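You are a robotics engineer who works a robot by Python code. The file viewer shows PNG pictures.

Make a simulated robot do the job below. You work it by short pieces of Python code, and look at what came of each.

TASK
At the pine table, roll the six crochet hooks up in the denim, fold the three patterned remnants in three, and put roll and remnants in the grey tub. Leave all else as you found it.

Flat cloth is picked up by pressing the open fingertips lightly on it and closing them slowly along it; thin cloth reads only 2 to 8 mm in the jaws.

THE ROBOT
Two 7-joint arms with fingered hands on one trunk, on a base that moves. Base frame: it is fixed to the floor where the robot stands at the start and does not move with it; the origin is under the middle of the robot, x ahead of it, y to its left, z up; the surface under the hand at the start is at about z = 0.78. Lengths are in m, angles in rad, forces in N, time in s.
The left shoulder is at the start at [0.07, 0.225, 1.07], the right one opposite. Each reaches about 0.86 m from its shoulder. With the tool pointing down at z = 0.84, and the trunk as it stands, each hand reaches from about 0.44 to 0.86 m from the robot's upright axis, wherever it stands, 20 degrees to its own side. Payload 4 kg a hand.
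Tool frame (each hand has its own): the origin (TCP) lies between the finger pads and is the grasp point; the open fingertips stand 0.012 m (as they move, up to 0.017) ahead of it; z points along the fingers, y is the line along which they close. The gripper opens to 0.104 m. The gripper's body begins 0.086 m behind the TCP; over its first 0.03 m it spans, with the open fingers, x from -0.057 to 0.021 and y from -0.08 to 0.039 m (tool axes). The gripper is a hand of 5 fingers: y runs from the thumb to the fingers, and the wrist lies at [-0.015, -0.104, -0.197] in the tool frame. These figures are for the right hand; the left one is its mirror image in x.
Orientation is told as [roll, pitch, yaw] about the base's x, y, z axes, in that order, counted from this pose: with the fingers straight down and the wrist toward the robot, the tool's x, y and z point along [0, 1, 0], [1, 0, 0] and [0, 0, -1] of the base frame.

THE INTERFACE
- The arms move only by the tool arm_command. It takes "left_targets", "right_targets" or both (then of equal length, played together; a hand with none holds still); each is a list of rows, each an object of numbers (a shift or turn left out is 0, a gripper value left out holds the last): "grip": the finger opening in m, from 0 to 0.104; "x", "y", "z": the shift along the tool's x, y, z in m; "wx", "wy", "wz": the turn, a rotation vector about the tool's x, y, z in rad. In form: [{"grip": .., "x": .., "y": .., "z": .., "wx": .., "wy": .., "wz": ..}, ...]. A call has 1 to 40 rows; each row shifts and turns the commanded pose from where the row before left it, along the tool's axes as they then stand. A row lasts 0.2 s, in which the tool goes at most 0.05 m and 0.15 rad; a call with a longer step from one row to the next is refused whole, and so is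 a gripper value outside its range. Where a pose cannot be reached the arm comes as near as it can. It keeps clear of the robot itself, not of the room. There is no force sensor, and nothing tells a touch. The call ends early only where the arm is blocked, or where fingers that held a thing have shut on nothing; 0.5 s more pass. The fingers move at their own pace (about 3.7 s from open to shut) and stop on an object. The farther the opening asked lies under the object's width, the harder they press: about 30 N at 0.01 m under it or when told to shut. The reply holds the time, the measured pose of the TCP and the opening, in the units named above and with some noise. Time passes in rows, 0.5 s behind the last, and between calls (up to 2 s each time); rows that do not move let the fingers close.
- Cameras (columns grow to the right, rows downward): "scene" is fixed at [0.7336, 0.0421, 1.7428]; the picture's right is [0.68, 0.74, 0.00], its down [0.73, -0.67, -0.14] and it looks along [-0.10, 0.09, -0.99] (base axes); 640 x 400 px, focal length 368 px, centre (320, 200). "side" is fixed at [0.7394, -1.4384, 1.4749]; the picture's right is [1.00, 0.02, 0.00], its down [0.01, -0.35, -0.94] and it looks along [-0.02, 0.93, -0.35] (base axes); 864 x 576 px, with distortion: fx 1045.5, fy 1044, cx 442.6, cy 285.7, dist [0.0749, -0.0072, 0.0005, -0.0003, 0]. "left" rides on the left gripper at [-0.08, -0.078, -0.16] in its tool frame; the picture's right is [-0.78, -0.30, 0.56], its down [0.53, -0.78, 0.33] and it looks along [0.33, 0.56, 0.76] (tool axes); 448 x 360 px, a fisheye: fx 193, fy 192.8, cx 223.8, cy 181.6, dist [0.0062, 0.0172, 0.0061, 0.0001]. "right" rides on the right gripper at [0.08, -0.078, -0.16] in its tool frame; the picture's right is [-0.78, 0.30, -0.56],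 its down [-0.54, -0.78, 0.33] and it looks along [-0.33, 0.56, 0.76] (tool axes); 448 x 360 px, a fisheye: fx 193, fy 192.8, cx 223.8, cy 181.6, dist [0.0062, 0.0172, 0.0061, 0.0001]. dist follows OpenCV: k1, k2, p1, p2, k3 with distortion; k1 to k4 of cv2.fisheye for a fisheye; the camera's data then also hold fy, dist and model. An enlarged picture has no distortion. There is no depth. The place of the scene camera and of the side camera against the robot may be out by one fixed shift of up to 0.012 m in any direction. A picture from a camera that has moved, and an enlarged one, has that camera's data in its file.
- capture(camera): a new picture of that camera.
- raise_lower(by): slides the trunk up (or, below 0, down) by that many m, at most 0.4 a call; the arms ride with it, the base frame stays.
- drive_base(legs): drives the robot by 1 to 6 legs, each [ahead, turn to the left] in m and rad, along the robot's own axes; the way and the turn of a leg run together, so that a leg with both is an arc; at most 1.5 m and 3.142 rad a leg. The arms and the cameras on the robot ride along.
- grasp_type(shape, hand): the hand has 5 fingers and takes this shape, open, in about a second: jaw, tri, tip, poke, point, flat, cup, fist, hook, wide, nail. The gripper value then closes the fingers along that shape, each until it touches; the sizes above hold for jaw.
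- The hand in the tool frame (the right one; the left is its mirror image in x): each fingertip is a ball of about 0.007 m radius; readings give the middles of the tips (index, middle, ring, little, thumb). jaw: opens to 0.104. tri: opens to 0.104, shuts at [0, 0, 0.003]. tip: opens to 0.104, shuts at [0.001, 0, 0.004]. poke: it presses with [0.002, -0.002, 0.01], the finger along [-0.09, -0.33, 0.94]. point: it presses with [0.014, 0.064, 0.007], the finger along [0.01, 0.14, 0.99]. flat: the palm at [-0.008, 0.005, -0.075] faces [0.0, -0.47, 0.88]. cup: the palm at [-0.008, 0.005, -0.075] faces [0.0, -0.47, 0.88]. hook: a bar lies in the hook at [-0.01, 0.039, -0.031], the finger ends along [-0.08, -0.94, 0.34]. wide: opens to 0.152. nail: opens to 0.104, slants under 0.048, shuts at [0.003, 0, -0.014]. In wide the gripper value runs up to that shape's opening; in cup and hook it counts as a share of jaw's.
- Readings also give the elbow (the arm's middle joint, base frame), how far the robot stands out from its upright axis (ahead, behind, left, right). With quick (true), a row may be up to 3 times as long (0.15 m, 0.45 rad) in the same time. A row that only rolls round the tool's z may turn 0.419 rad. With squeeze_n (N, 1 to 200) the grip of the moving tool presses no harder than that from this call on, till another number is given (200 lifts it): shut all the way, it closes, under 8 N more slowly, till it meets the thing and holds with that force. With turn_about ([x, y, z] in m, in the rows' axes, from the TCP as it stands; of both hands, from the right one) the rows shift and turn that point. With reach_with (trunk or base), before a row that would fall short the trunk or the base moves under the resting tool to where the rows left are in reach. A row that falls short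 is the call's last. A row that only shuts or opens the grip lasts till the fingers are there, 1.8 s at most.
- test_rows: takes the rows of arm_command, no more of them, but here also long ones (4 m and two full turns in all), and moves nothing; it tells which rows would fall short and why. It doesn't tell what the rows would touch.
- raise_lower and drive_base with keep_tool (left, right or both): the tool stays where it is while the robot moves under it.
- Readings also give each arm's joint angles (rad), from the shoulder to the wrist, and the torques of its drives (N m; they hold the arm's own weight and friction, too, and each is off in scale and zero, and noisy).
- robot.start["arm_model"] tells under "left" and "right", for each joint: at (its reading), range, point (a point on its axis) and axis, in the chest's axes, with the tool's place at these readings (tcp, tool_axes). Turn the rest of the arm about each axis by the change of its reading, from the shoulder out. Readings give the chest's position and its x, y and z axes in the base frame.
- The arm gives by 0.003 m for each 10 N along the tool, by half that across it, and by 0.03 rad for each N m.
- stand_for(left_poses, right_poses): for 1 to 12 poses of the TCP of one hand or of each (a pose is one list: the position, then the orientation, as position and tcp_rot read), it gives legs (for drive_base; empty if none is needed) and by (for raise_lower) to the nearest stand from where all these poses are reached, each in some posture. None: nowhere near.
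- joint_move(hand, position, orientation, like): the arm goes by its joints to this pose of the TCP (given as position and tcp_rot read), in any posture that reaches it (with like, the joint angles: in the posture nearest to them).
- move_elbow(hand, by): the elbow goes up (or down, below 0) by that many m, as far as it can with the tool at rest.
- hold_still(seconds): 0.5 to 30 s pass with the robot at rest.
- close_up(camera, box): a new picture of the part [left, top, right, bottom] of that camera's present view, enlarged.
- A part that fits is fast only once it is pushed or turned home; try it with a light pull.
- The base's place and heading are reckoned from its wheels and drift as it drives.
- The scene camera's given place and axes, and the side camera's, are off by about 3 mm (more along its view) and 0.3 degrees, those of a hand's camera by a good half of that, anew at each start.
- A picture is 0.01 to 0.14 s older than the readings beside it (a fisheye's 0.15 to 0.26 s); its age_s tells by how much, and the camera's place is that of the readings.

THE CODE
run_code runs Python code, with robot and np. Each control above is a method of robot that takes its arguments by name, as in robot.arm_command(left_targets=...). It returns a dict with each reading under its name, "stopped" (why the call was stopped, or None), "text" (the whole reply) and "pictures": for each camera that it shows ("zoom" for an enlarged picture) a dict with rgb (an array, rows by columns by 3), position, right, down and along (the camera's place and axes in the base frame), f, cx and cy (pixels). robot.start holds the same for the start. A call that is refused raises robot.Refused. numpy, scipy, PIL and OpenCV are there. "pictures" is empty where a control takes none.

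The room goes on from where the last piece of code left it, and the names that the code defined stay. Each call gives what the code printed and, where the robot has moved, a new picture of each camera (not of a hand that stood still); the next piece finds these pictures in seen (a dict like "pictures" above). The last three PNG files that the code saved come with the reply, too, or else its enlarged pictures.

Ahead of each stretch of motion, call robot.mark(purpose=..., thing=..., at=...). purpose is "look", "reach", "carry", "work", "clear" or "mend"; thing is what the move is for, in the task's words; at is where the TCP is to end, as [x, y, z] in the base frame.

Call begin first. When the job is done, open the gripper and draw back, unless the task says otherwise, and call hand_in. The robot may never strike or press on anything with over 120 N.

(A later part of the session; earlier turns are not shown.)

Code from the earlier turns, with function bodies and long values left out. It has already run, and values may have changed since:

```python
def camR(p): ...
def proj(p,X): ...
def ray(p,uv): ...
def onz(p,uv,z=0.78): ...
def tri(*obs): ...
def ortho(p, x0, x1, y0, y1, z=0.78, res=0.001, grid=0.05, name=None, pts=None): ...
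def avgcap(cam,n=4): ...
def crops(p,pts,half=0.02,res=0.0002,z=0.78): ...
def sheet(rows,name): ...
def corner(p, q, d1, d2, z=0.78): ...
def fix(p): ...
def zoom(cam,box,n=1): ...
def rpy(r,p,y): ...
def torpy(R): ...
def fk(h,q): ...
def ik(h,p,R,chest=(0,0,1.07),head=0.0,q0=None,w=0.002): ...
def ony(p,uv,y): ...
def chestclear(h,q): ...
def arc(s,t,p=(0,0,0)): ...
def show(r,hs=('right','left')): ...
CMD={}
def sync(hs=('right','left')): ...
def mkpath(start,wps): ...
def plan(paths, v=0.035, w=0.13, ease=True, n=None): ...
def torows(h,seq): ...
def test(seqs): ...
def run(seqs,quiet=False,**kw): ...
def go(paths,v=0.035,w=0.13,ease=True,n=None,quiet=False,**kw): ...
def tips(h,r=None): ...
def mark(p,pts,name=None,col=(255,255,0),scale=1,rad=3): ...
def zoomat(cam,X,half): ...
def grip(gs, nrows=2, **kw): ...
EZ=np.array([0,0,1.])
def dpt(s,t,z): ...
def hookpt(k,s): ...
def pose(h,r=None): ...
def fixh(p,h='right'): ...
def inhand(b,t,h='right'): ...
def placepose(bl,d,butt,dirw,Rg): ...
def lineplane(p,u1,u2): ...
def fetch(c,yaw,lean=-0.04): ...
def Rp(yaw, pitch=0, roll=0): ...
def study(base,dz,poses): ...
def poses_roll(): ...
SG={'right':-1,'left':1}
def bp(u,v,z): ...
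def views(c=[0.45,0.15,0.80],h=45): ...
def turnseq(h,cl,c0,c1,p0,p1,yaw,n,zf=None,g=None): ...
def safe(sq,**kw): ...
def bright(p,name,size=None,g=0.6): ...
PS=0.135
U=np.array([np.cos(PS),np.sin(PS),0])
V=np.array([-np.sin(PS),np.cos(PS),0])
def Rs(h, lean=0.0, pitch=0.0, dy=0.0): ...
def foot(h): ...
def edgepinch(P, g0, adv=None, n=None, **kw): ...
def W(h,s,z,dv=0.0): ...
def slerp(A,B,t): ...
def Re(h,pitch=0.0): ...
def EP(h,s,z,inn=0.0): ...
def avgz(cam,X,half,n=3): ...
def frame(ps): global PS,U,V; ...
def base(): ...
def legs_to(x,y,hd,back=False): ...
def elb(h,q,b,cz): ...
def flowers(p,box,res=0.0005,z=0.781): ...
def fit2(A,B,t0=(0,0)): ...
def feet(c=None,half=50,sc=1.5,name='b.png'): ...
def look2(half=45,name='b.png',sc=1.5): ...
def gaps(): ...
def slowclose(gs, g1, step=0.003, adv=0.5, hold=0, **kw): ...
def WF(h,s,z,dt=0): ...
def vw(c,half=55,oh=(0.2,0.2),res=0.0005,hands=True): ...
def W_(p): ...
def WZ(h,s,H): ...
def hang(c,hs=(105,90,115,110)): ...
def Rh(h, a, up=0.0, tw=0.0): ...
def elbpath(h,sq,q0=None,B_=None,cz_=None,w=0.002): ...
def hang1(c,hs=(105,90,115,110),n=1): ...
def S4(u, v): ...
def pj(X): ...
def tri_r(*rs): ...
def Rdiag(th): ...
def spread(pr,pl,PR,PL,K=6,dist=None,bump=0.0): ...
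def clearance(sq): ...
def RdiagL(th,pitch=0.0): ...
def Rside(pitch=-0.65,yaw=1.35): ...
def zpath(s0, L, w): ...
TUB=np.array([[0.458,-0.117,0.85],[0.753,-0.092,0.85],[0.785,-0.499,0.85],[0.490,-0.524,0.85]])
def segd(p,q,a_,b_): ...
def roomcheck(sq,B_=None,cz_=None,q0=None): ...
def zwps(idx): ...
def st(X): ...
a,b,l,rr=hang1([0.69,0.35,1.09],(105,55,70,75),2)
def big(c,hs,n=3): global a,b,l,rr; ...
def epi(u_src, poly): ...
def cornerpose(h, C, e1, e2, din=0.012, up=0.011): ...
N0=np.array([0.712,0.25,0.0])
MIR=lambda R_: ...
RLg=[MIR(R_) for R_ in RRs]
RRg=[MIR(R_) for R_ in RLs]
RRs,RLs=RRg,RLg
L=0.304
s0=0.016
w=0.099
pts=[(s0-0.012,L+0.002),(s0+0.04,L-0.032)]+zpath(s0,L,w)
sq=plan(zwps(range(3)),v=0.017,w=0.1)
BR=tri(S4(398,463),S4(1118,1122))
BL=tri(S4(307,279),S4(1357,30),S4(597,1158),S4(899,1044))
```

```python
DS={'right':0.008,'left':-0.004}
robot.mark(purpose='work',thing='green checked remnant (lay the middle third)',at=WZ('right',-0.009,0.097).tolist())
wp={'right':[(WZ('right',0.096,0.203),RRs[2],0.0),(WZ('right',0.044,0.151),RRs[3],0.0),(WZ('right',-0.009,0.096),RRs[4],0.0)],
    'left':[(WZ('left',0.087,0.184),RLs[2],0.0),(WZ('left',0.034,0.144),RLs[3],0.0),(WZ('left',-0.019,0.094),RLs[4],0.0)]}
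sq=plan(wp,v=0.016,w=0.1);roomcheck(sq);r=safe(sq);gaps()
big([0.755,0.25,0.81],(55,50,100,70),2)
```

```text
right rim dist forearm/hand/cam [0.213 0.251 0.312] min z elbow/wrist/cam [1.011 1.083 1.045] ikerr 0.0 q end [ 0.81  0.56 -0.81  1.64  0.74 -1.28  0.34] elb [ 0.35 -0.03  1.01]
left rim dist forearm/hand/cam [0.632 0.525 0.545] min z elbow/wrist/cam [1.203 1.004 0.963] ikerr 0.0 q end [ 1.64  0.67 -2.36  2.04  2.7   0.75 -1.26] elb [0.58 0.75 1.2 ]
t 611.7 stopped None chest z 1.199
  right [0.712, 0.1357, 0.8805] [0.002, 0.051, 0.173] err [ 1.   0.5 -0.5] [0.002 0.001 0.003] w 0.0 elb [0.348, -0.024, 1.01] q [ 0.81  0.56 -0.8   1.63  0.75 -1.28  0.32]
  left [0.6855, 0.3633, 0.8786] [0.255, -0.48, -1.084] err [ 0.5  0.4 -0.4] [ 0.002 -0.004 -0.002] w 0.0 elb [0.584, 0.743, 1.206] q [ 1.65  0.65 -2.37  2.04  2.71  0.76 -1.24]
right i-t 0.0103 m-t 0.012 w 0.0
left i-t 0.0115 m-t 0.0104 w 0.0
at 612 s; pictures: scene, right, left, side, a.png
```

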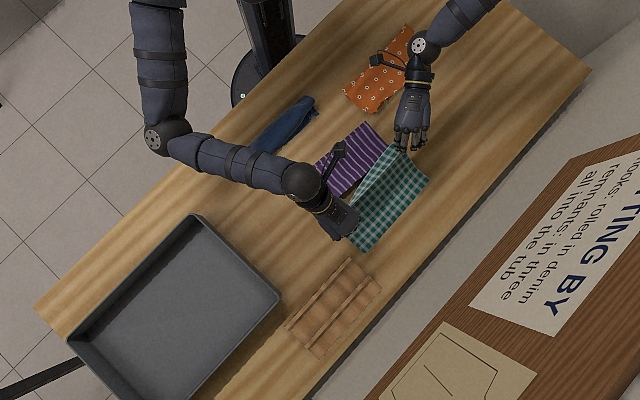

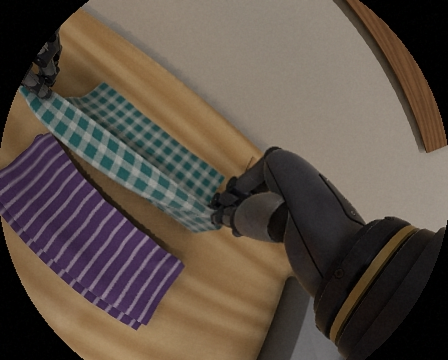

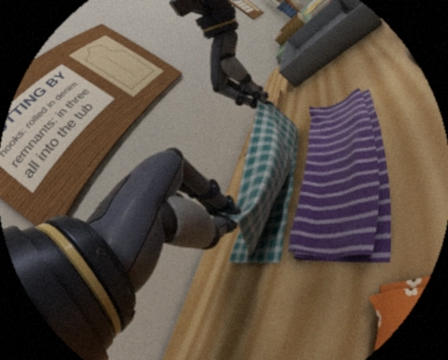

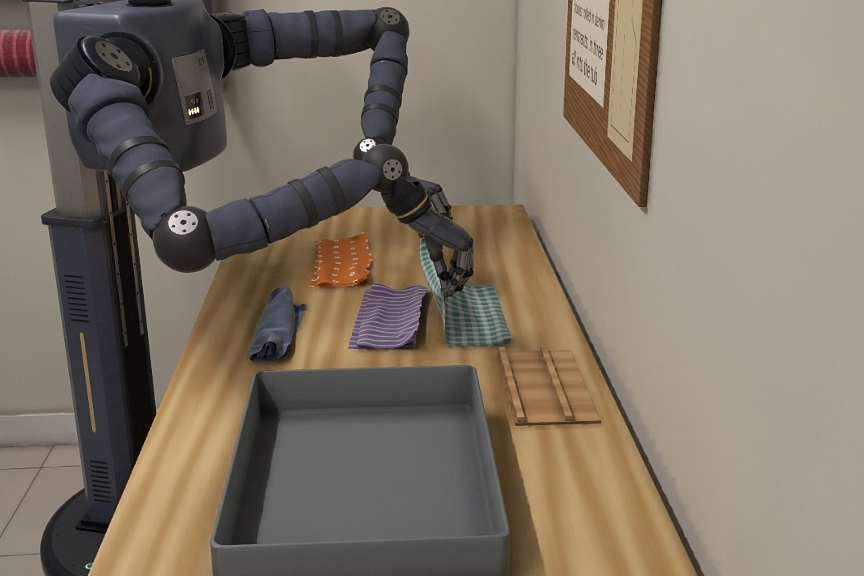

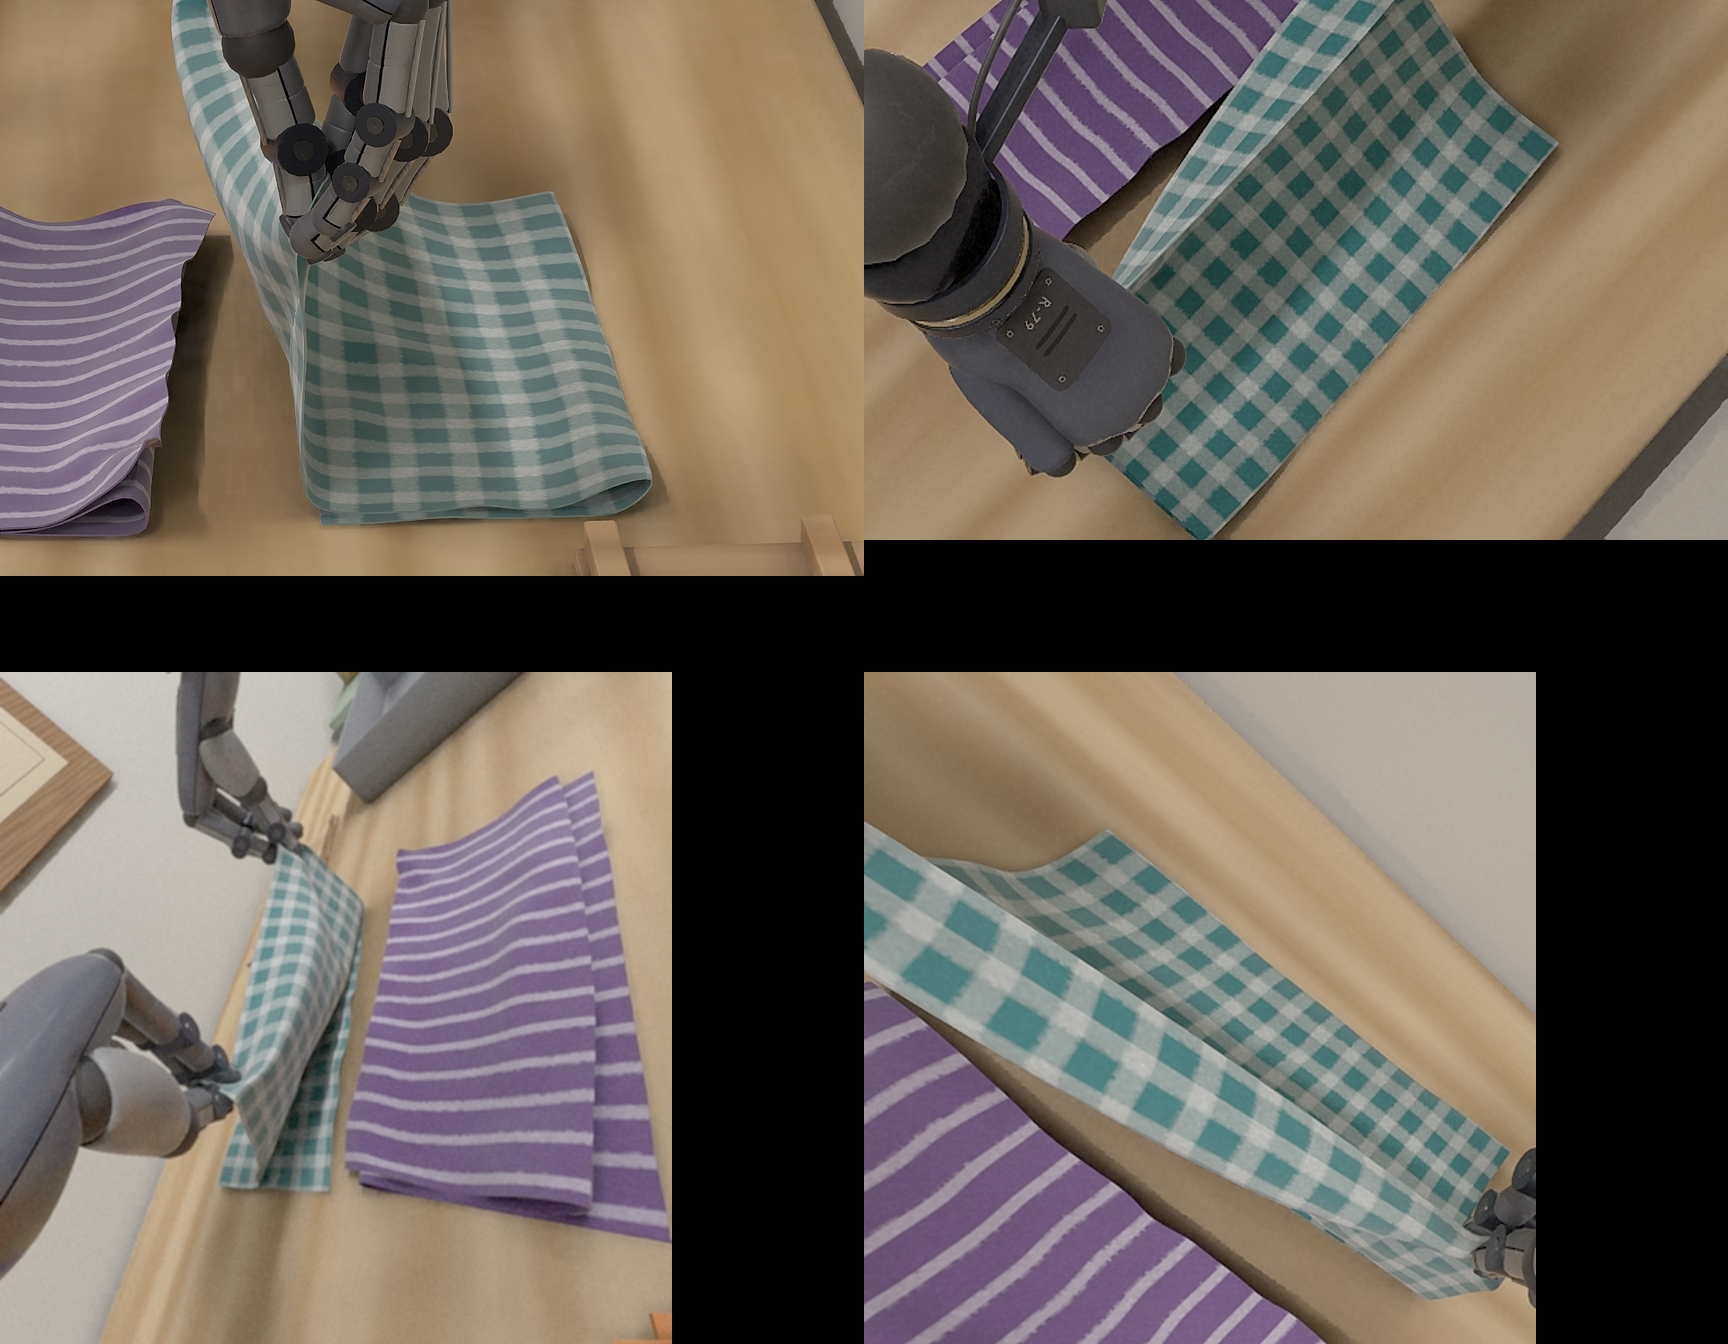

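```python
print(st(onz(*S4(651,485),0.79)),st(onz(*S4(1558,145),0.788)),st(onz(*S4(322,523),0.782)))
robot.mark(purpose='work',thing='green checked remnant (lay the last third)',at=WZ('right',0.086,0.023).tolist())
PRs=[(0.006,0.088),(0.031,0.072),(0.061,0.046),(0.086,0.023)];PLs=[(-0.012,0.078),(0.016,0.064),(0.050,0.042),(0.076,0.023)]
RR_=[slerp(RRs[4],RRs[5],0.4),RRs[5],RRs[6],RRs[7]];RL_=[slerp(RLs[4],RLs[5],0.4),RLs[5],RLs[6],RLs[7]]
sq=plan({h:[(WZ(h,*p),R_,0.0) for p,R_ in zip(PS_,RS)] for h,RS,PS_ in(('right',RR_,PRs),('left',RL_,PLs))},v=0.014,w=0.1);r=safe(sq);gaps()
big([0.765,0.25,0.80],(45,50,100,70),2)
```

```text
[ 0.1005 -0.1256  0.79  ] [0.0934 0.1322 0.788 ] [-0.0025 -0.1315  0.782 ]
t 614.2 stopped None chest z 1.199
  right [0.8064, 0.1434, 0.8077] [0.004, 0.319, 0.122] err [ 0.6  1.6 -0.3] [ 0.004 -0.001  0.001] w 0.0 elb [0.464, 0.1, 1.063] q [ 1.11  0.09 -0.87  0.59  0.8  -1.18  0.  ]
  left [0.7804, 0.3704, 0.8073] [-0.049, -0.396, -1.276] err [ 0.6  0.9 -0.7] [0.004 0.    0.004] w 0.0 elb [0.546, 0.747, 1.055] q [ 1.01  0.65 -1.43  1.23  2.26 -0.48 -1.2 ]
right i-t 0.0109 m-t 0.0113 w 0.0
left i-t 0.0115 m-t 0.0103 w 0.0
at 614 s; pictures: scene, right, left, side, a.png
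```

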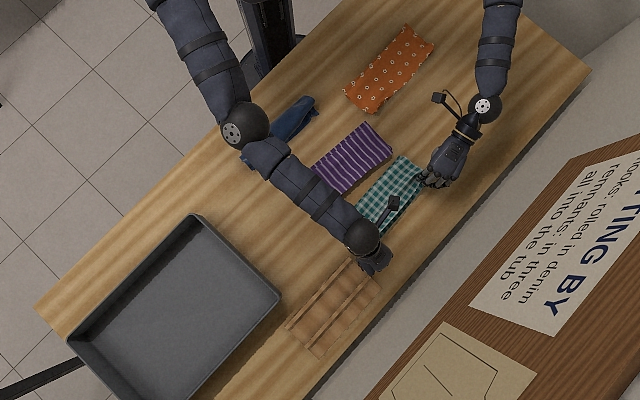

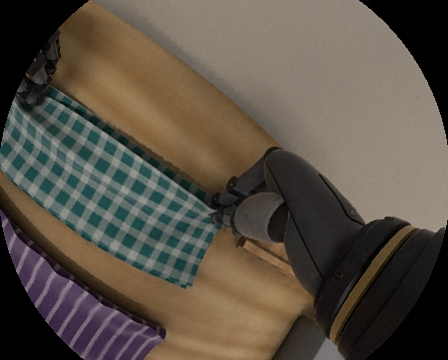

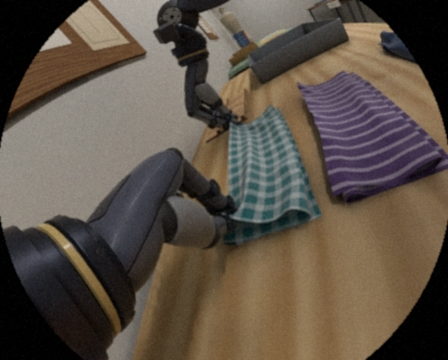

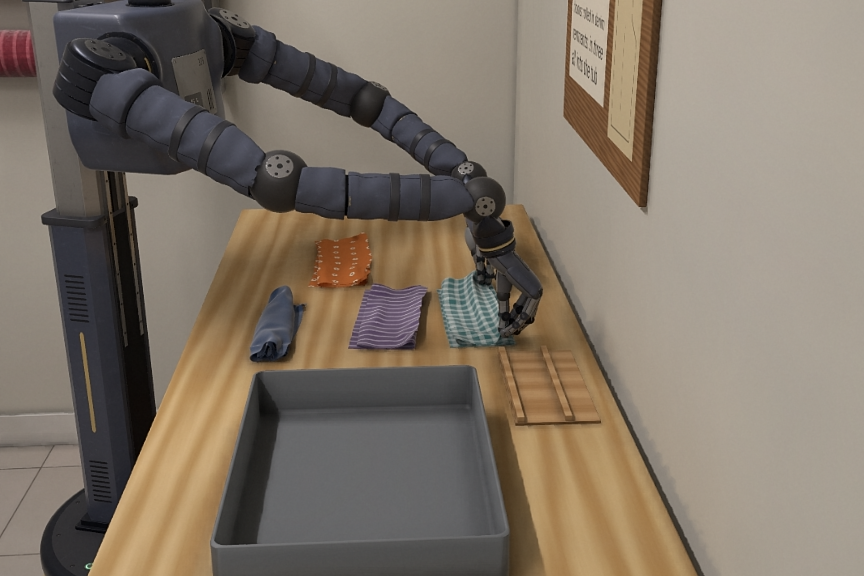

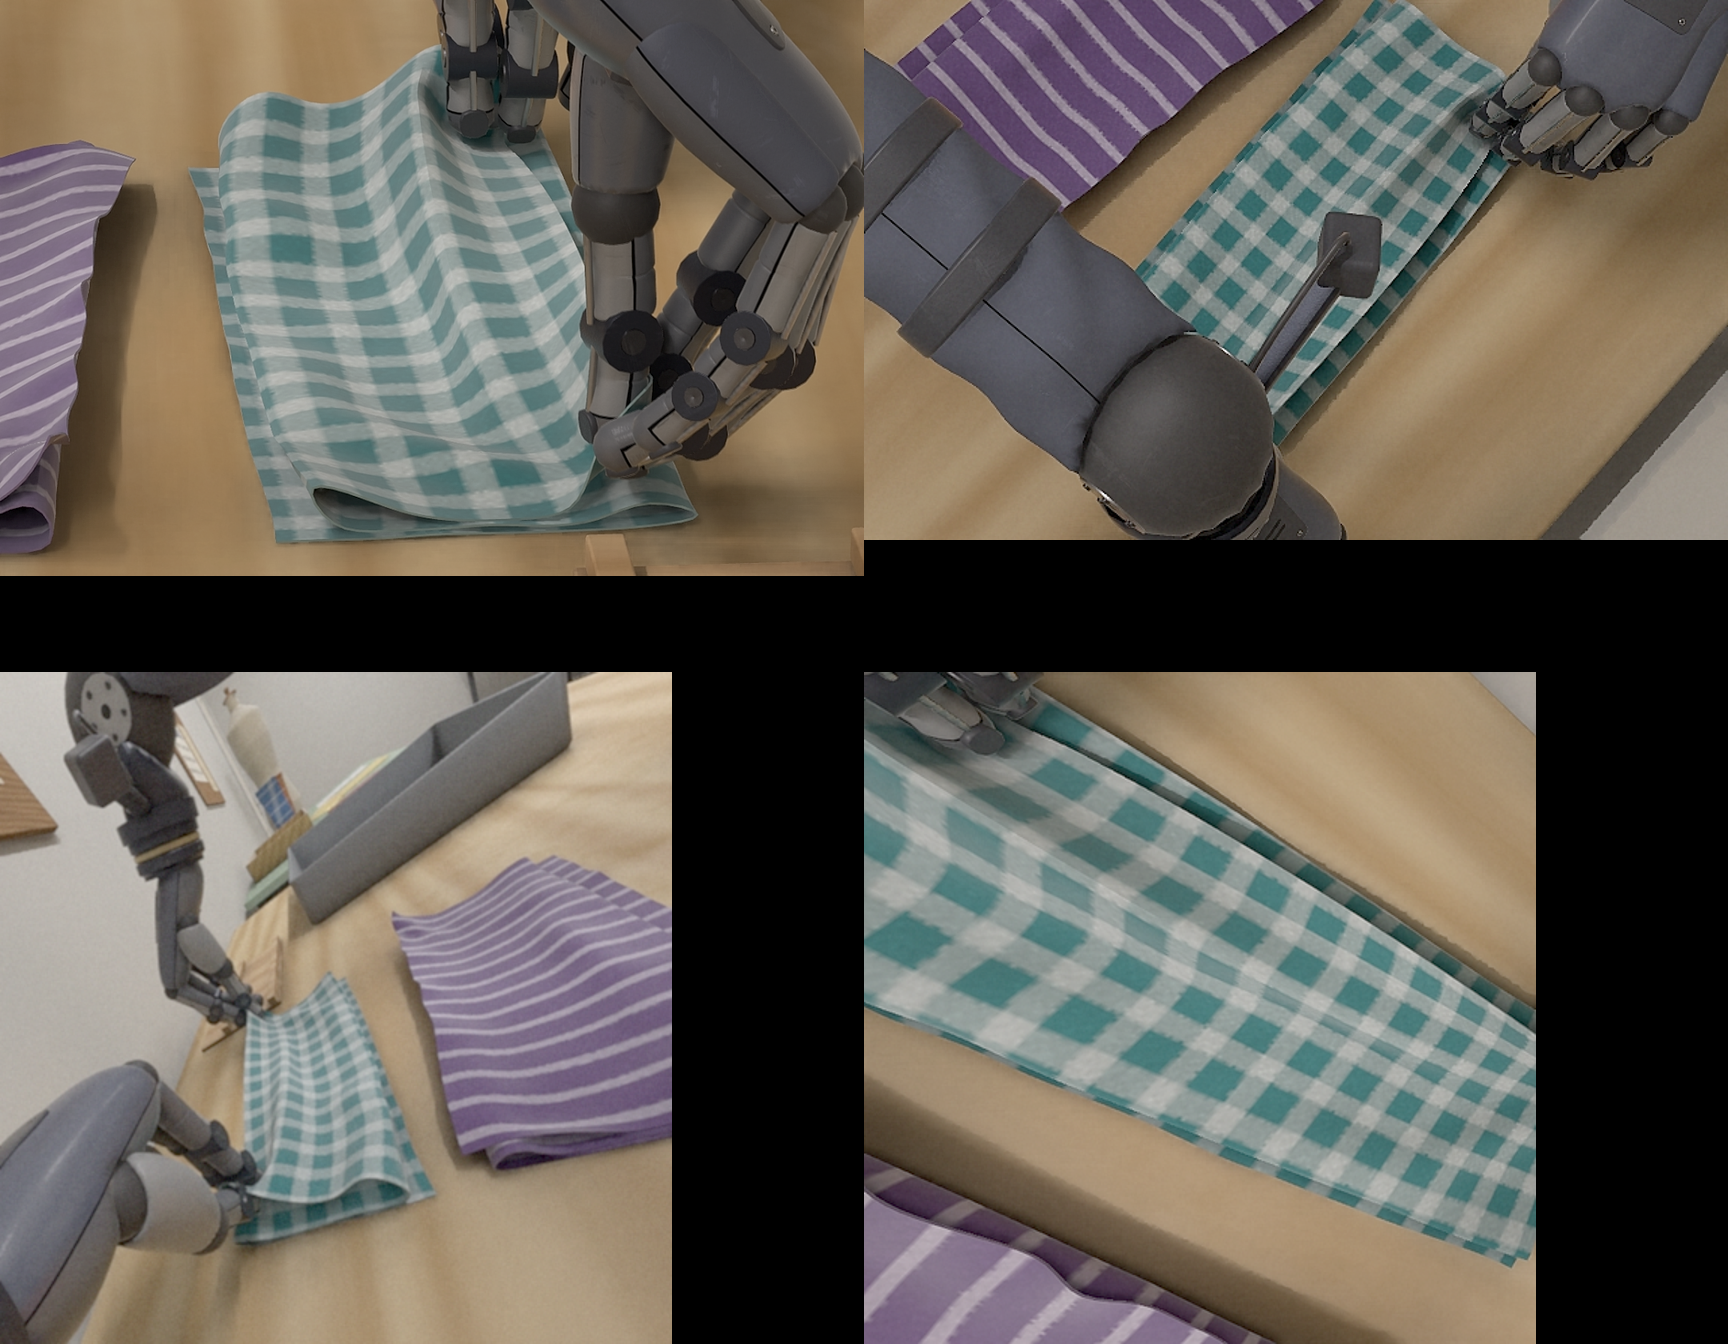

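```python
zc=W_(avgz('scene',[0.50,0.53,0.79],45,4));zs=W_(avgz('side',[0.50,0.53,0.79],30,4))
o1=ortho(zc,0.40,0.62,0.36,0.70,z=0.79,res=0.0004,grid=0.02)
sheet([[o1,bright(zs,None,(864,576),0.8)]],'a.png')
```

```text
at 614 s; pictures: a.png
```

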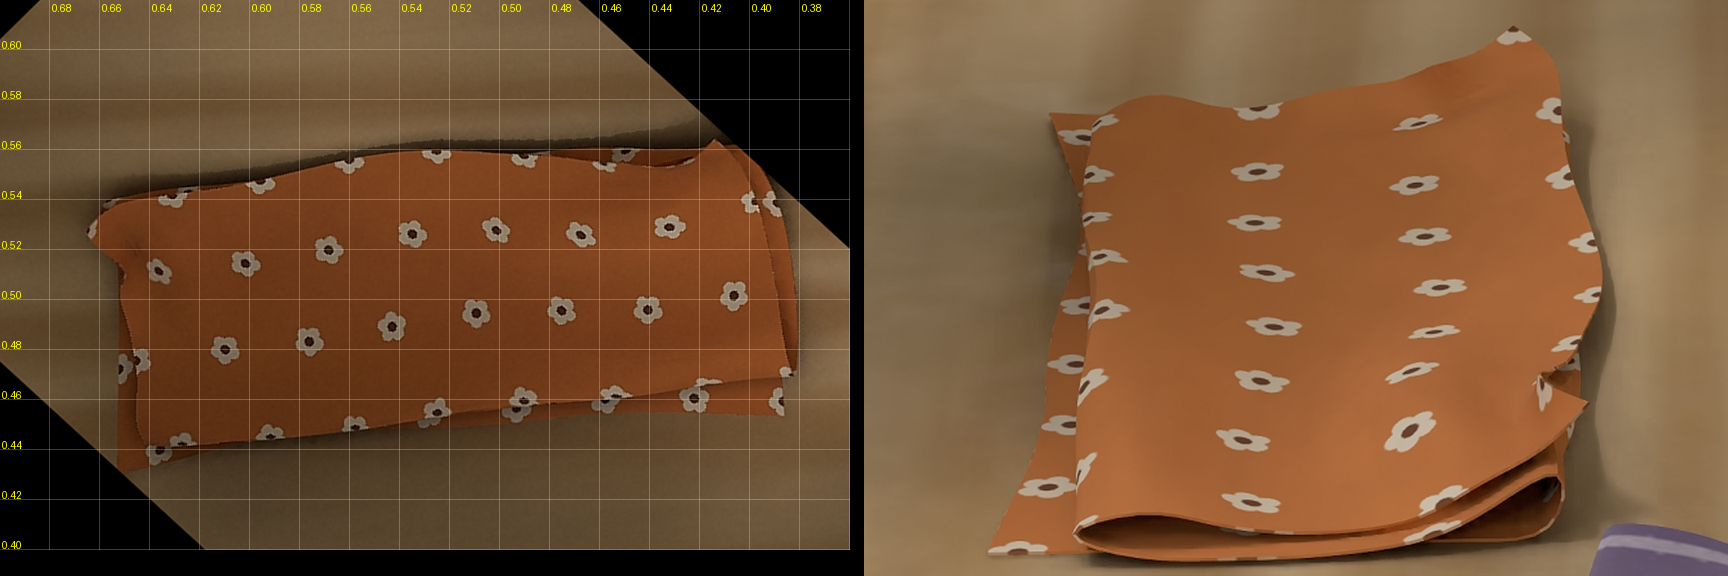

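```python
def Rf(h,yaw,pitch,roll=0.08): return Rp(yaw,pitch,-SG[h]*roll)
for h in SG: print(h,Rf(h,0,0)[:,2].round(2))
OE={'right':np.array([0.562,0.418,0]),'left':np.array([0.545,0.622,0])};OY={'right':0.07,'left':0.11}
def farpose(h,E,yaw,g=0.03,out=0.015,z=0.792,pitch=0.06):
    d=np.array([np.cos(yaw),np.sin(yaw),0]);return np.array([E[0],E[1],z])+d*(out-(g/2+0.007)),Rf(h,yaw,pitch)
for B_ in [(0.158,0.414,-0.229),(0.158,0.414,0.0)]:
    print(B_);study(B_,0.13,{h:[('o',*farpose(h,OE[h],OY[h])),('up',farpose(h,OE[h],OY[h])[0]+[0.02,0,0.2],Rf(h,OY[h],0))] for h in SG})
TC=TUB.mean(0);TPS=0.08;TU=np.array([np.cos(TPS),np.sin(TPS),0]);TV=np.array([-TU[1],TU[0],0]);print(TC)
def WT(h,s,z,span=0.205,t0=0.0): return np.array([TC[0],TC[1],z])+TU*s+TV*(t0+SG[h]*span/2)
for B_ in [(0.17,0.05,-0.5),(0.17,0.05,-0.7),(0.18,-0.05,-0.4),(0.18,0.0,-0.45)]:
    print(B_);study(B_,0.10,{h:[('t0',WT(h,-0.11,0.92),Rf(h,TPS,0)),('t1',WT(h,-0.01,0.81),Rf(h,TPS,0.45)),('roll',WT(h,0.065,0.80,0.21),Rf(h,TPS,0))] for h in SG})
```

```text
right [ 0.    0.08 -1.  ]
left [ 0.   -0.08 -1.  ]
(0.158, 0.414, -0.229)
   right o [ 0.99  0.2  -1.7   1.88  0.37 -1.4   1.53] err 0.0 0.0 clear 0.18 elbz 1.02
   right up [ 1.29  0.15 -1.38  2.08  0.73 -1.72  1.47] err 0.0 0.0 clear 0.17 elbz 1.11
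   left o [ 0.33  1.36 -1.24  2.41  0.08 -1.17  1.79] err 0.0 0.0 clear 0.16 elbz 1.12
   left up [-0.24  2.52 -0.18  2.46  1.1  -0.44  1.83] err 0.036 0.19 clear 0.22 elbz 1.45
(0.158, 0.414, 0.0)
   right o [ 0.95  0.42 -1.67  2.04  0.31 -1.48  1.66] err 0.0 0.0 clear 0.18 elbz 1.02
   right up [ 1.27  0.38 -1.34  2.26  0.74 -1.82  1.6 ] err 0.0 0.0 clear 0.17 elbz 1.11
   left o [ 0.41  1.06 -1.13  2.3   0.22 -1.25  1.42] err 0.0 0.0 clear 0.17 elbz 1.04
   left up [ 1.76  1.16 -1.81  2.46  1.   -1.34  1.53] err 0.014 0.07 clear 0.19 elbz 1.22
[ 0.6215 -0.308   0.85  ]
(0.17, 0.05, -0.5)
   right t0 [ 1.16  1.14 -1.23  1.89  1.37 -0.94  0.18] err 0.0 0.0 clear 0.33 elbz 1.11
   right t1 [ 1.24  0.5  -1.39  1.06  1.38 -1.25  0.  ] err 0.0 0.0 clear 0.3 elbz 1.08
   right roll [ 1.12  0.53 -1.29  1.1   1.33 -0.79 -0.07] err 0.0 0.0 clear 0.29 elbz 1.05
   left t0 [ 1.49 -0.03 -1.68  1.86  0.99 -1.96  2.43] err 0.0 0.0 clear 0.18 elbz 1.14
   left t1 [ 1.28  0.27 -1.61  1.55  1.08 -1.45  1.95] err 0.0 0.0 clear 0.27 elbz 1.08
   left roll [ 1.32  0.23 -1.8   1.55  0.71 -1.51  2.09] err 0.0 0.0 clear 0.27 elbz 1.09
(0.17, 0.05, -0.7)
   right t0 [ 1.18  0.79 -1.19  1.71  1.34 -1.04  0.09] err 0.0 0.0 clear 0.32 elbz 1.08
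   right t1 [ 1.26  0.1  -1.33  0.68  1.33 -1.28 -0.2 ] err 0.0 0.0 clear 0.26 elbz 1.07
   right roll [ 1.15  0.14 -1.21  0.74  1.34 -0.85 -0.32] err 0.0 0.0 clear 0.25 elbz 1.04
   left t0 [ 1.56  0.17 -1.74  2.02  1.1  -1.96  2.62] err 0.0 0.0 clear 0.19 elbz 1.16
   left t1 [ 1.35  0.54 -1.72  1.75  1.12 -1.39  2.11] err 0.0 0.0 clear 0.28 elbz 1.1
   left roll [ 1.39  0.48 -1.88  1.74  0.75 -1.53  2.26] err 0.0 0.0 clear 0.28 elbz 1.11
(0.18, -0.05, -0.4)
   right t0 [ 1.21  1.23 -1.37  2.23  1.1  -0.95  0.63] err 0.0 0.0 clear 0.26 elbz 1.13
   right t1 [ 1.23  0.64 -1.47  1.47  1.3  -1.23  0.39] err 0.0 0.0 clear 0.31 elbz 1.08
   right roll [ 1.1   0.67 -1.4   1.49  1.02 -0.79  0.46] err 0.0 0.0 clear 0.3 elbz 1.05
   left t0 [ 1.55  0.06 -1.75  2.17  1.05 -1.96  2.58] err 0.0 0.0 clear 0.12 elbz 1.16
   left t1 [ 1.35  0.42 -1.74  1.82  1.09 -1.38  2.  ] err 0.0 0.0 clear 0.26 elbz 1.1
   left roll [ 1.37  0.37 -1.9   1.81  0.67 -1.49  2.16] err 0.0 0.0 clear 0.25 elbz 1.1
(0.18, 0.0, -0.45)
   right t0 [ 1.2   1.22 -1.32  2.08  1.25 -0.91  0.4 ] err 0.0 0.0 clear 0.3 elbz 1.13
   right t1 [ 1.24  0.6  -1.45  1.31  1.35 -1.22  0.22] err 0.0 0.0 clear 0.31 elbz 1.08
   right roll [ 1.11  0.63 -1.37  1.34  1.18 -0.76  0.23] err 0.0 0.0 clear 0.3 elbz 1.05
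   left t0 [ 1.53  0.   -1.72  2.03  1.04 -1.96  2.53] err 0.0 0.0 clear 0.14 elbz 1.15
   left t1 [ 1.32  0.34 -1.69  1.7   1.09 -1.41  2.01] err 0.0 0.0 clear 0.27 elbz 1.09
   left roll [ 1.36  0.29 -1.86  1.7   0.7  -1.51  2.16] err 0.0 0.0 clear 0.26 elbz 1.1
at 614 s; pictures: none, as the robot has not moved
```

```python
pr,Rr=CMD['right'];pl,Rl=CMD['left']
rel={'right':[(pr+U*0.011-V*0.002+EZ*0.005,Rr,0.026),(pr+U*0.018-V*0.008+EZ*0.05,Rp(PS+0.05,0.2),0.03)],
     'left':[(pl+U*0.003+V*0.005+EZ*0.003,Rl,0.026),(pl+U*0.006+V*0.018+EZ*0.048,Rl,0.03)]}
sq=plan(rel,v=[0.0026,0.016]);print(len(sq['left']),test(sq))
FP={h:farpose(h,OE[h],OY[h]) for h in SG}
wp={h:rel[h]+[((rel[h][1][0]+FP[h][0])/2+[0.01,0.02 if h=='left' else -0.01,0.06],slerp(rel[h][1][1],FP[h][1],0.6),0.03),(FP[h][0]+[0,0,0.045],FP[h][1],0.03)] for h in SG}
sq=plan(wp,v=[0.0026,0.016,0.035,0.03]);print(len(sq['left']),test(sq));roomcheck(sq);print(clearance(sq))
```

```text
9 every row is in reach
left fingertips at the last pose, as now bent (base frame): [[0.78, 0.382, 0.853], [0.794, 0.387, 0.851], [0.812, 0.397, 0.855], [0.826, 0.403, 0.866], [0.785, 0.392, 0.852]]
right fingertips at the last pose, as now bent (base frame): [[0.831, 0.143, 0.85], [0.833, 0.124, 0.851], [0.827, 0.109, 0.857], [0.835, 0.093, 0.869], [0.828, 0.134, 0.855]]
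23 left hand would fall short: row 23 (row 23: joint 4 at its end (1 is at the shoulder); short by 0.013 m and 0.035 rad; the last pose is in reach with the trunk moved by 0.05 m; with reach_with the robot looks for a place from which the rows are in reach)
left fingertips at the last pose, as now bent (base frame): [[0.543, 0.616, 0.833], [0.54, 0.63, 0.831], [0.536, 0.65, 0.835], [0.536, 0.666, 0.846], [0.535, 0.623, 0.836]]
right fingertips at the last pose, as now bent (base frame): [[0.562, 0.425, 0.831], [0.562, 0.406, 0.83], [0.555, 0.39, 0.834], [0.56, 0.373, 0.845], [0.558, 0.415, 0.834]]
right rim dist forearm/hand/cam [0.225 0.238 0.279] min z elbow/wrist/cam [0.927 1.028 0.984] ikerr 0.0 q end [ 0.58  0.13 -1.21  1.97  0.15 -1.64  1.04] elb [0.35 0.11 0.93]
left rim dist forearm/hand/cam [0.641 0.524 0.581] min z elbow/wrist/cam [1.055 0.948 0.929] ikerr 0.015 q end [ 1.68  1.36 -2.52  2.46  0.24 -1.09  1.94] elb [0.43 0.91 1.19]
[0.187 0.188 0.189 0.19  0.192 0.195 0.2   0.206 0.212 0.217 0.222 0.225 0.228 0.224 0.202 0.185 0.169 0.151 0.134 0.115 0.096 0.077 0.068]
at 614 s; pictures: scene, side
```

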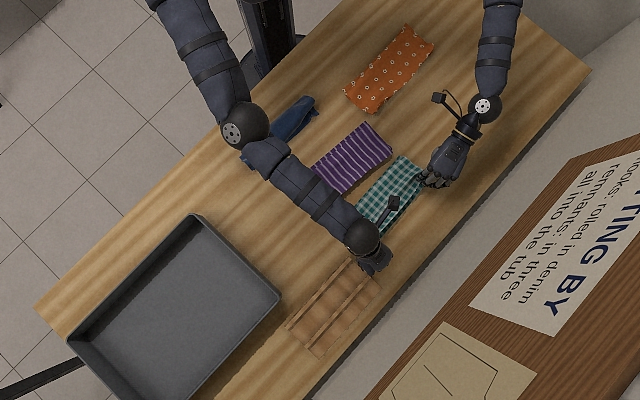

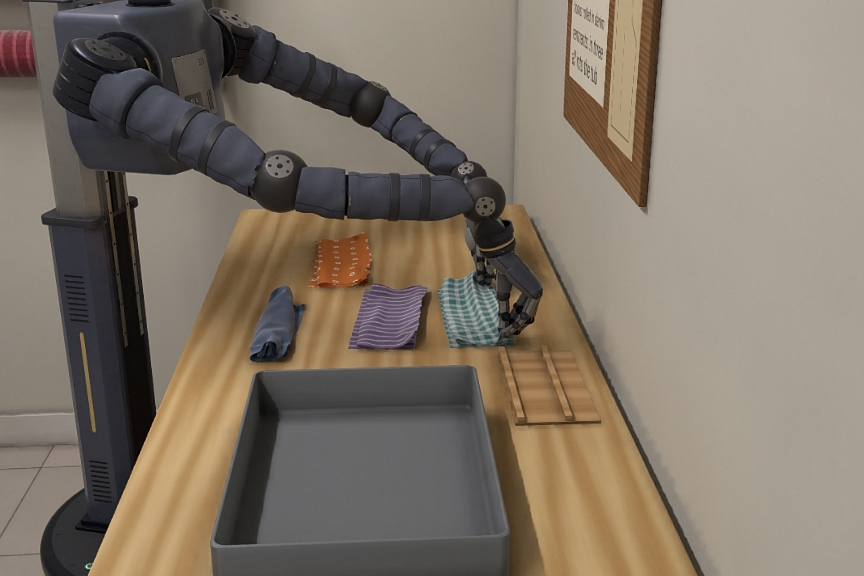

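```python
GE={'right':N0+U*0.100-V*0.096,'left':N0+U*0.094+V*0.107};GY={'right':0.08,'left':0.12}
FP={h:farpose(h,GE[h],GY[h]) for h in SG};print(FP['right'][0],FP['left'][0])
wp={h:rel[h]+[(FP[h][0]+[0.004,0.006*(h=='left'),0.062],FP[h][1],0.03)] for h in SG}
sq=plan(wp,v=[0.0026,0.016,0.02],w=0.13);print(len(sq['left']));roomcheck(sq);print(clearance(sq).min())
robot.mark(purpose='reach',thing='folded green remnant (let go of the corners, take its far side)',at=FP['right'][0].tolist())
r=safe(sq)
big([0.79,0.25,0.79],(36,42,75,75),3)
```

```text
[0.8115 0.1607 0.792 ] [0.7913 0.3625 0.792 ]
20
right rim dist forearm/hand/cam [0.245 0.238 0.279] min z elbow/wrist/cam [1.028 1.028 0.984] ikerr 0.0 q end [ 0.97  0.26 -0.82  1.06  0.73 -1.12  0.25] elb [0.43 0.05 1.03]
left rim dist forearm/hand/cam [0.524 0.493 0.424] min z elbow/wrist/cam [1.055 0.948 0.929] ikerr 0.029 q end [ 1.85  0.16 -2.52  1.47  1.21 -0.73  1.99] elb [0.6  0.59 1.27]
0.072
t 619.9 stopped None chest z 1.1997
  right [0.8164, 0.1609, 0.8539] [0.082, 0.059, 0.085] err [ 0.9  0.2 -0.1] [ 0.002 -0.001  0.005] w 0.0304 elb [0.425, 0.049, 1.032] q [ 0.98  0.27 -0.84  1.05  0.76 -1.1   0.24]
  left [0.7959, 0.3691, 0.8537] [-0.077, 0.061, 0.124] err [ 0.6  0.6 -0.3] [0.003 0.001 0.004] w 0.029 elb [0.519, 0.627, 0.975] q [ 0.76  0.22 -0.76  1.45  0.19 -1.53  1.04]
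at 620 s; pictures: scene, right, left, side, a.png
```

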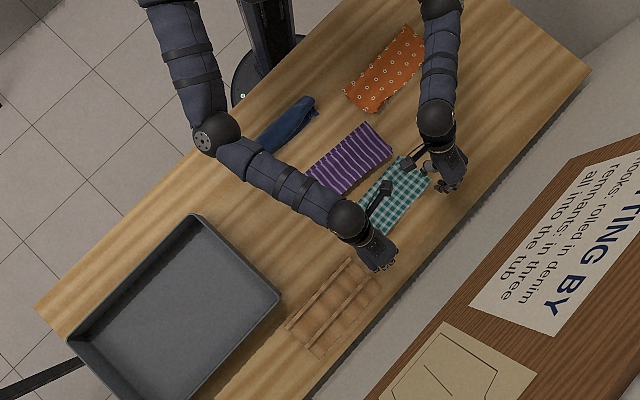

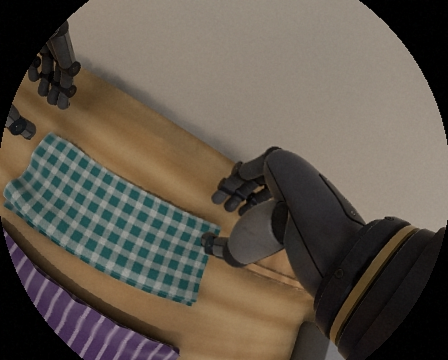

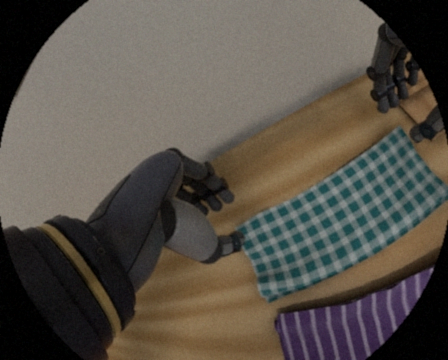

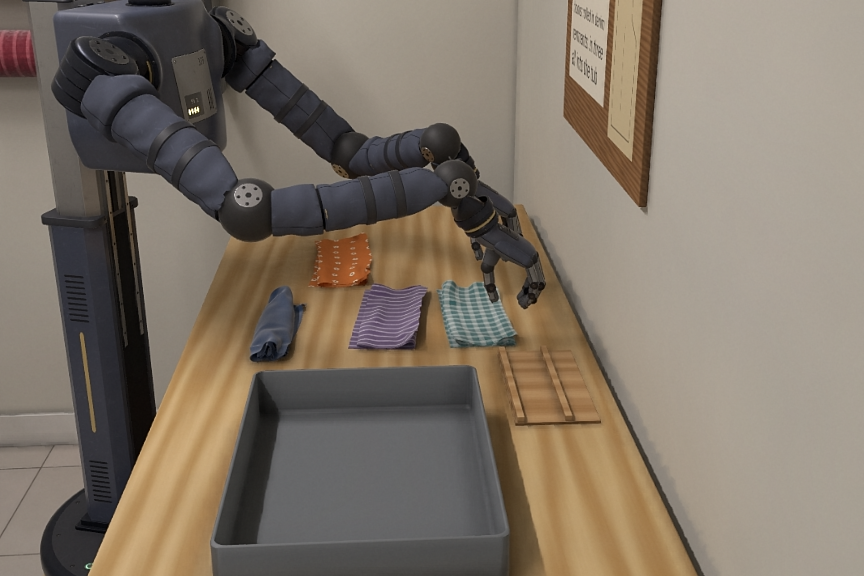

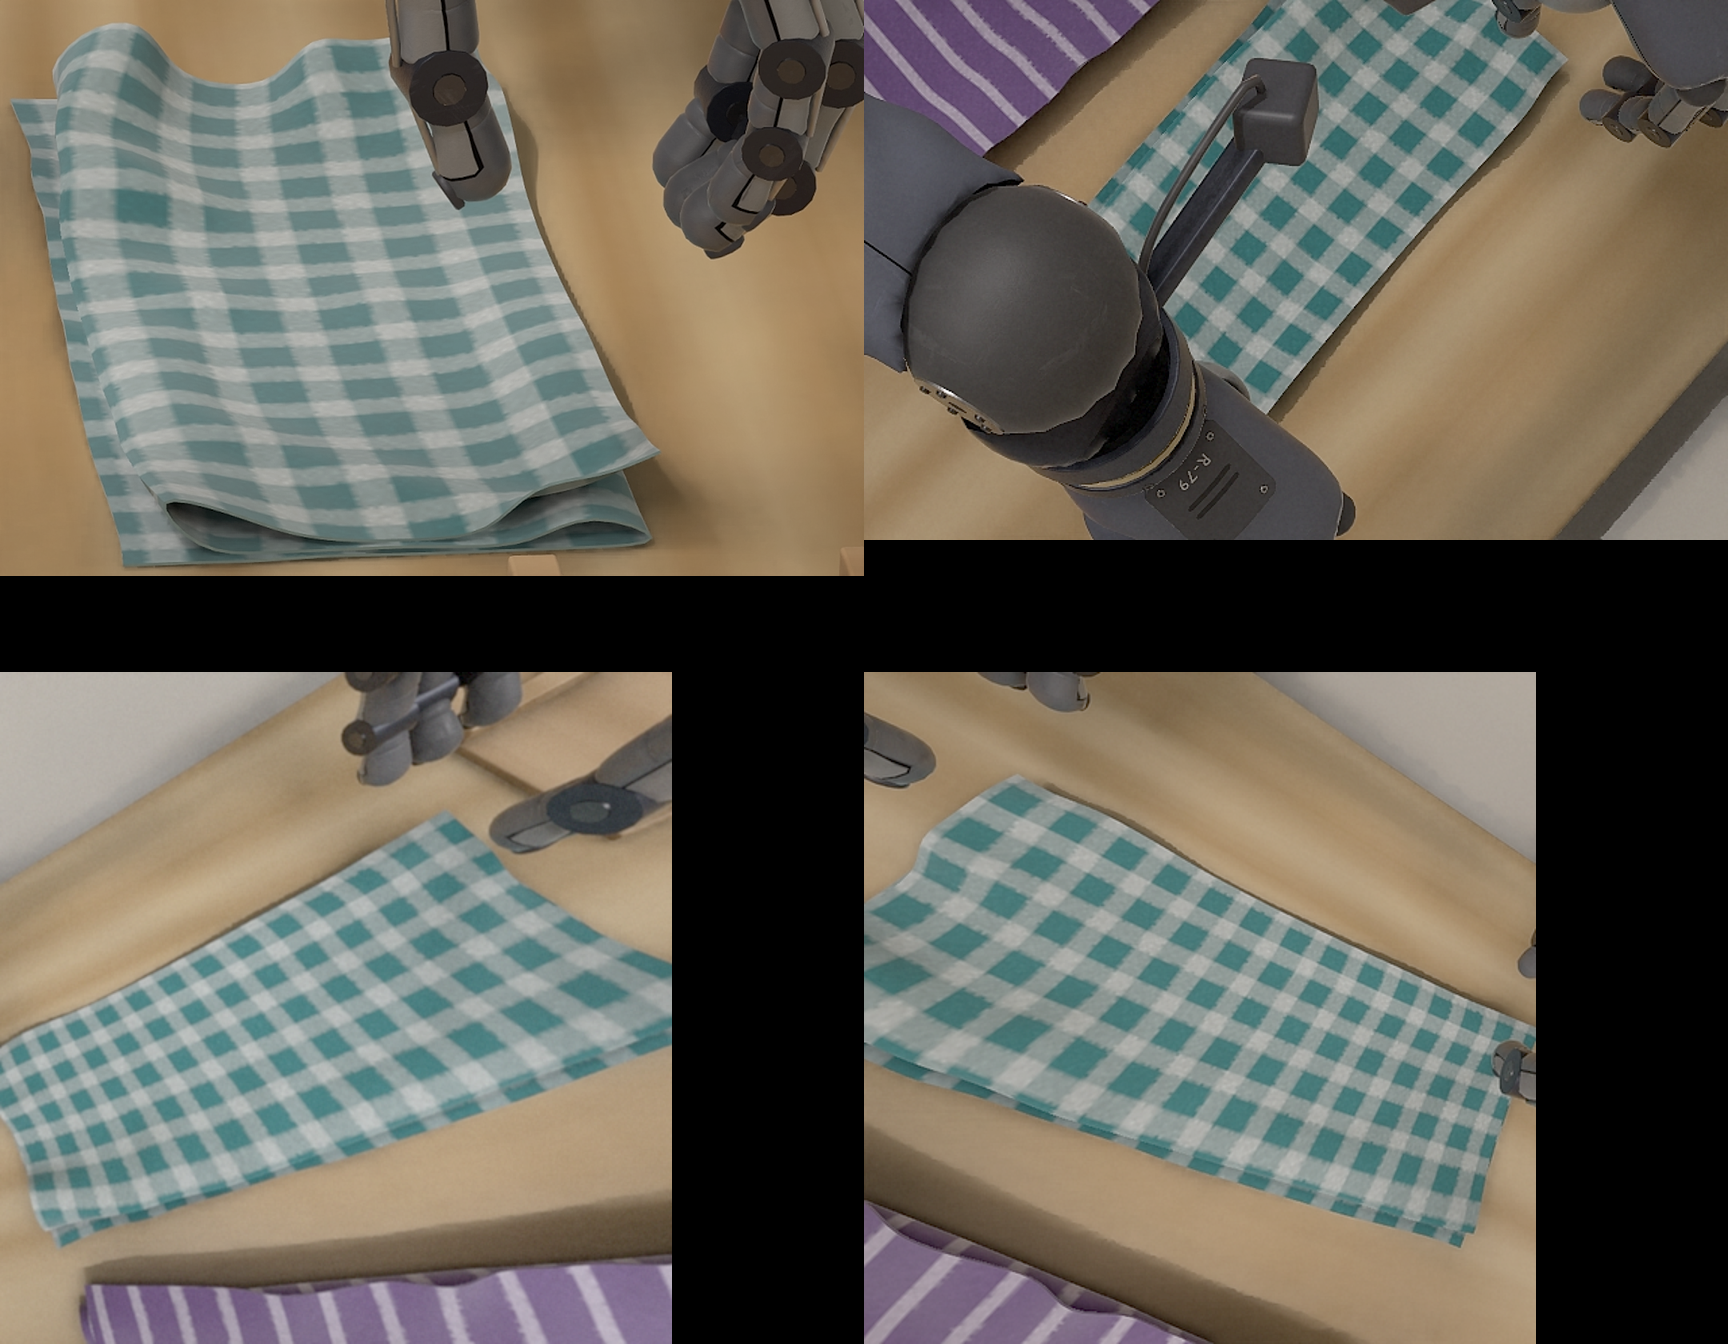

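```python
cR=tri(S4(660,453),S4(445,810));cL=tri(S4(1568,62),S4(1018,775));print(cR,cL,st(cR[0]),st(cL[0]))
print('nose R',st(onz(*S4(652,540),0.783)))
zl=fixh(avgz('left',[0.80,0.36,0.785],45,3),'left');zr=fixh(avgz('right',[0.81,0.15,0.785],45,3))
o1=ortho(zl,0.72,0.86,0.30,0.42,z=0.788,res=0.0002,grid=0.01);o2=ortho(zr,0.74,0.88,0.08,0.22,z=0.788,res=0.0002,grid=0.01)
sheet([[o1,o2]],'a.png')
```

```text
(array([0.8302, 0.1335, 0.7997]), [0.0008, 0.0008]) (array([0.7981, 0.3839, 0.806 ]), [0.0005, 0.0005]) [ 0.1097 -0.1245  0.7997] [0.0953 0.1275 0.806 ]
nose R [ 0.1086 -0.1298  0.783 ]
at 620 s; pictures: a.png
```

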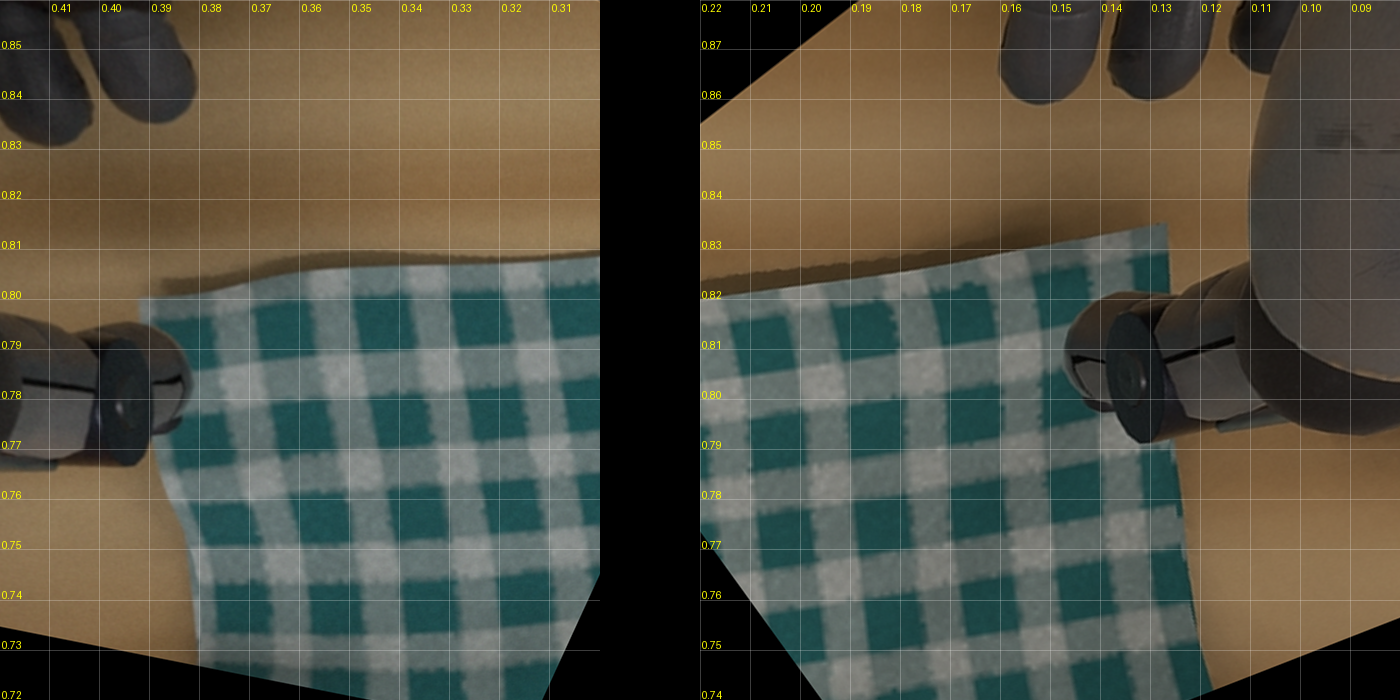

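```python
GE={'right':np.array([0.8255,0.163,0]),'left':np.array([0.803,0.360,0])};GY={'right':0.12,'left':0.12}
FP={h:farpose(h,GE[h],GY[h],g=0.044,out=0.013,z=0.791,pitch=0.0) for h in SG};print(FP['right'][0],FP['left'][0])
robot.mark(purpose='reach',thing='folded green remnant',at=FP['right'][0].tolist())
sq=plan({h:[(FP[h][0]+[0.002,0,0.028],FP[h][1],0.044),(FP[h][0]+[0,0,0.008],FP[h][1],0.044),(FP[h][0],FP[h][1],0.044)] for h in SG},v=[0.015,0.012,0.005]);print(clearance(sq).min())
r=safe(sq)
def both(half=42,side=None,n=2):
    global a,b,l,rr
    c=(pose('left')[0]+pose('right')[0])/2
    a=W_(avgz('side',pose('right')[0] if side is None else side,30,n));b=W_(avgz('scene',c,45,n));l=avgz('left',pose('left')[0]-EZ*0.01,half,n);rr=fixh(avgz('right',pose('right')[0]-EZ*0.01,half,n))
    sheet([[bright(a,None,(864,576),0.8),bright(b,None,(864,540),0.7)],[bright(l,None,(672,672),0.6),bright(rr,None,(672,672),0.6)]],'a.png')
both()
for h in SG: print(tips(h).round(4))
```

```text
[0.8096 0.1611 0.791 ] [0.7871 0.3581 0.791 ]
0.064
t 621.6 stopped None chest z 1.1999
  right [0.8103, 0.1623, 0.7932] [0.084, -0.002, 0.124] err [0.7 1.2 2.2] [ 0.004 -0.001  0.004] w 0.0435 elb [0.408, 0.055, 1.005] q [ 0.88  0.27 -0.84  1.    0.74 -0.91  0.16]
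  left [0.7878, 0.359, 0.7933] [-0.077, 0.002, 0.12] err [0.7 0.9 2.3] [ 0.003  0.002 -0.   ] w 0.0429 elb [0.496, 0.623, 0.954] q [ 0.67  0.2  -0.81  1.38  0.07 -1.37  1.12]
[[0.8382 0.172  0.7891]
 [0.8396 0.1554 0.7878]
 [0.8444 0.1382 0.7911]
 [0.846  0.124  0.8019]
 [0.7804 0.1593 0.7904]]
[[0.8173 0.3566 0.7894]
 [0.815  0.3722 0.7885]
 [0.8133 0.3889 0.7908]
 [0.8134 0.4068 0.8021]
 [0.7577 0.3553 0.7904]]
at 622 s; pictures: scene, right, left, side, a.png
```

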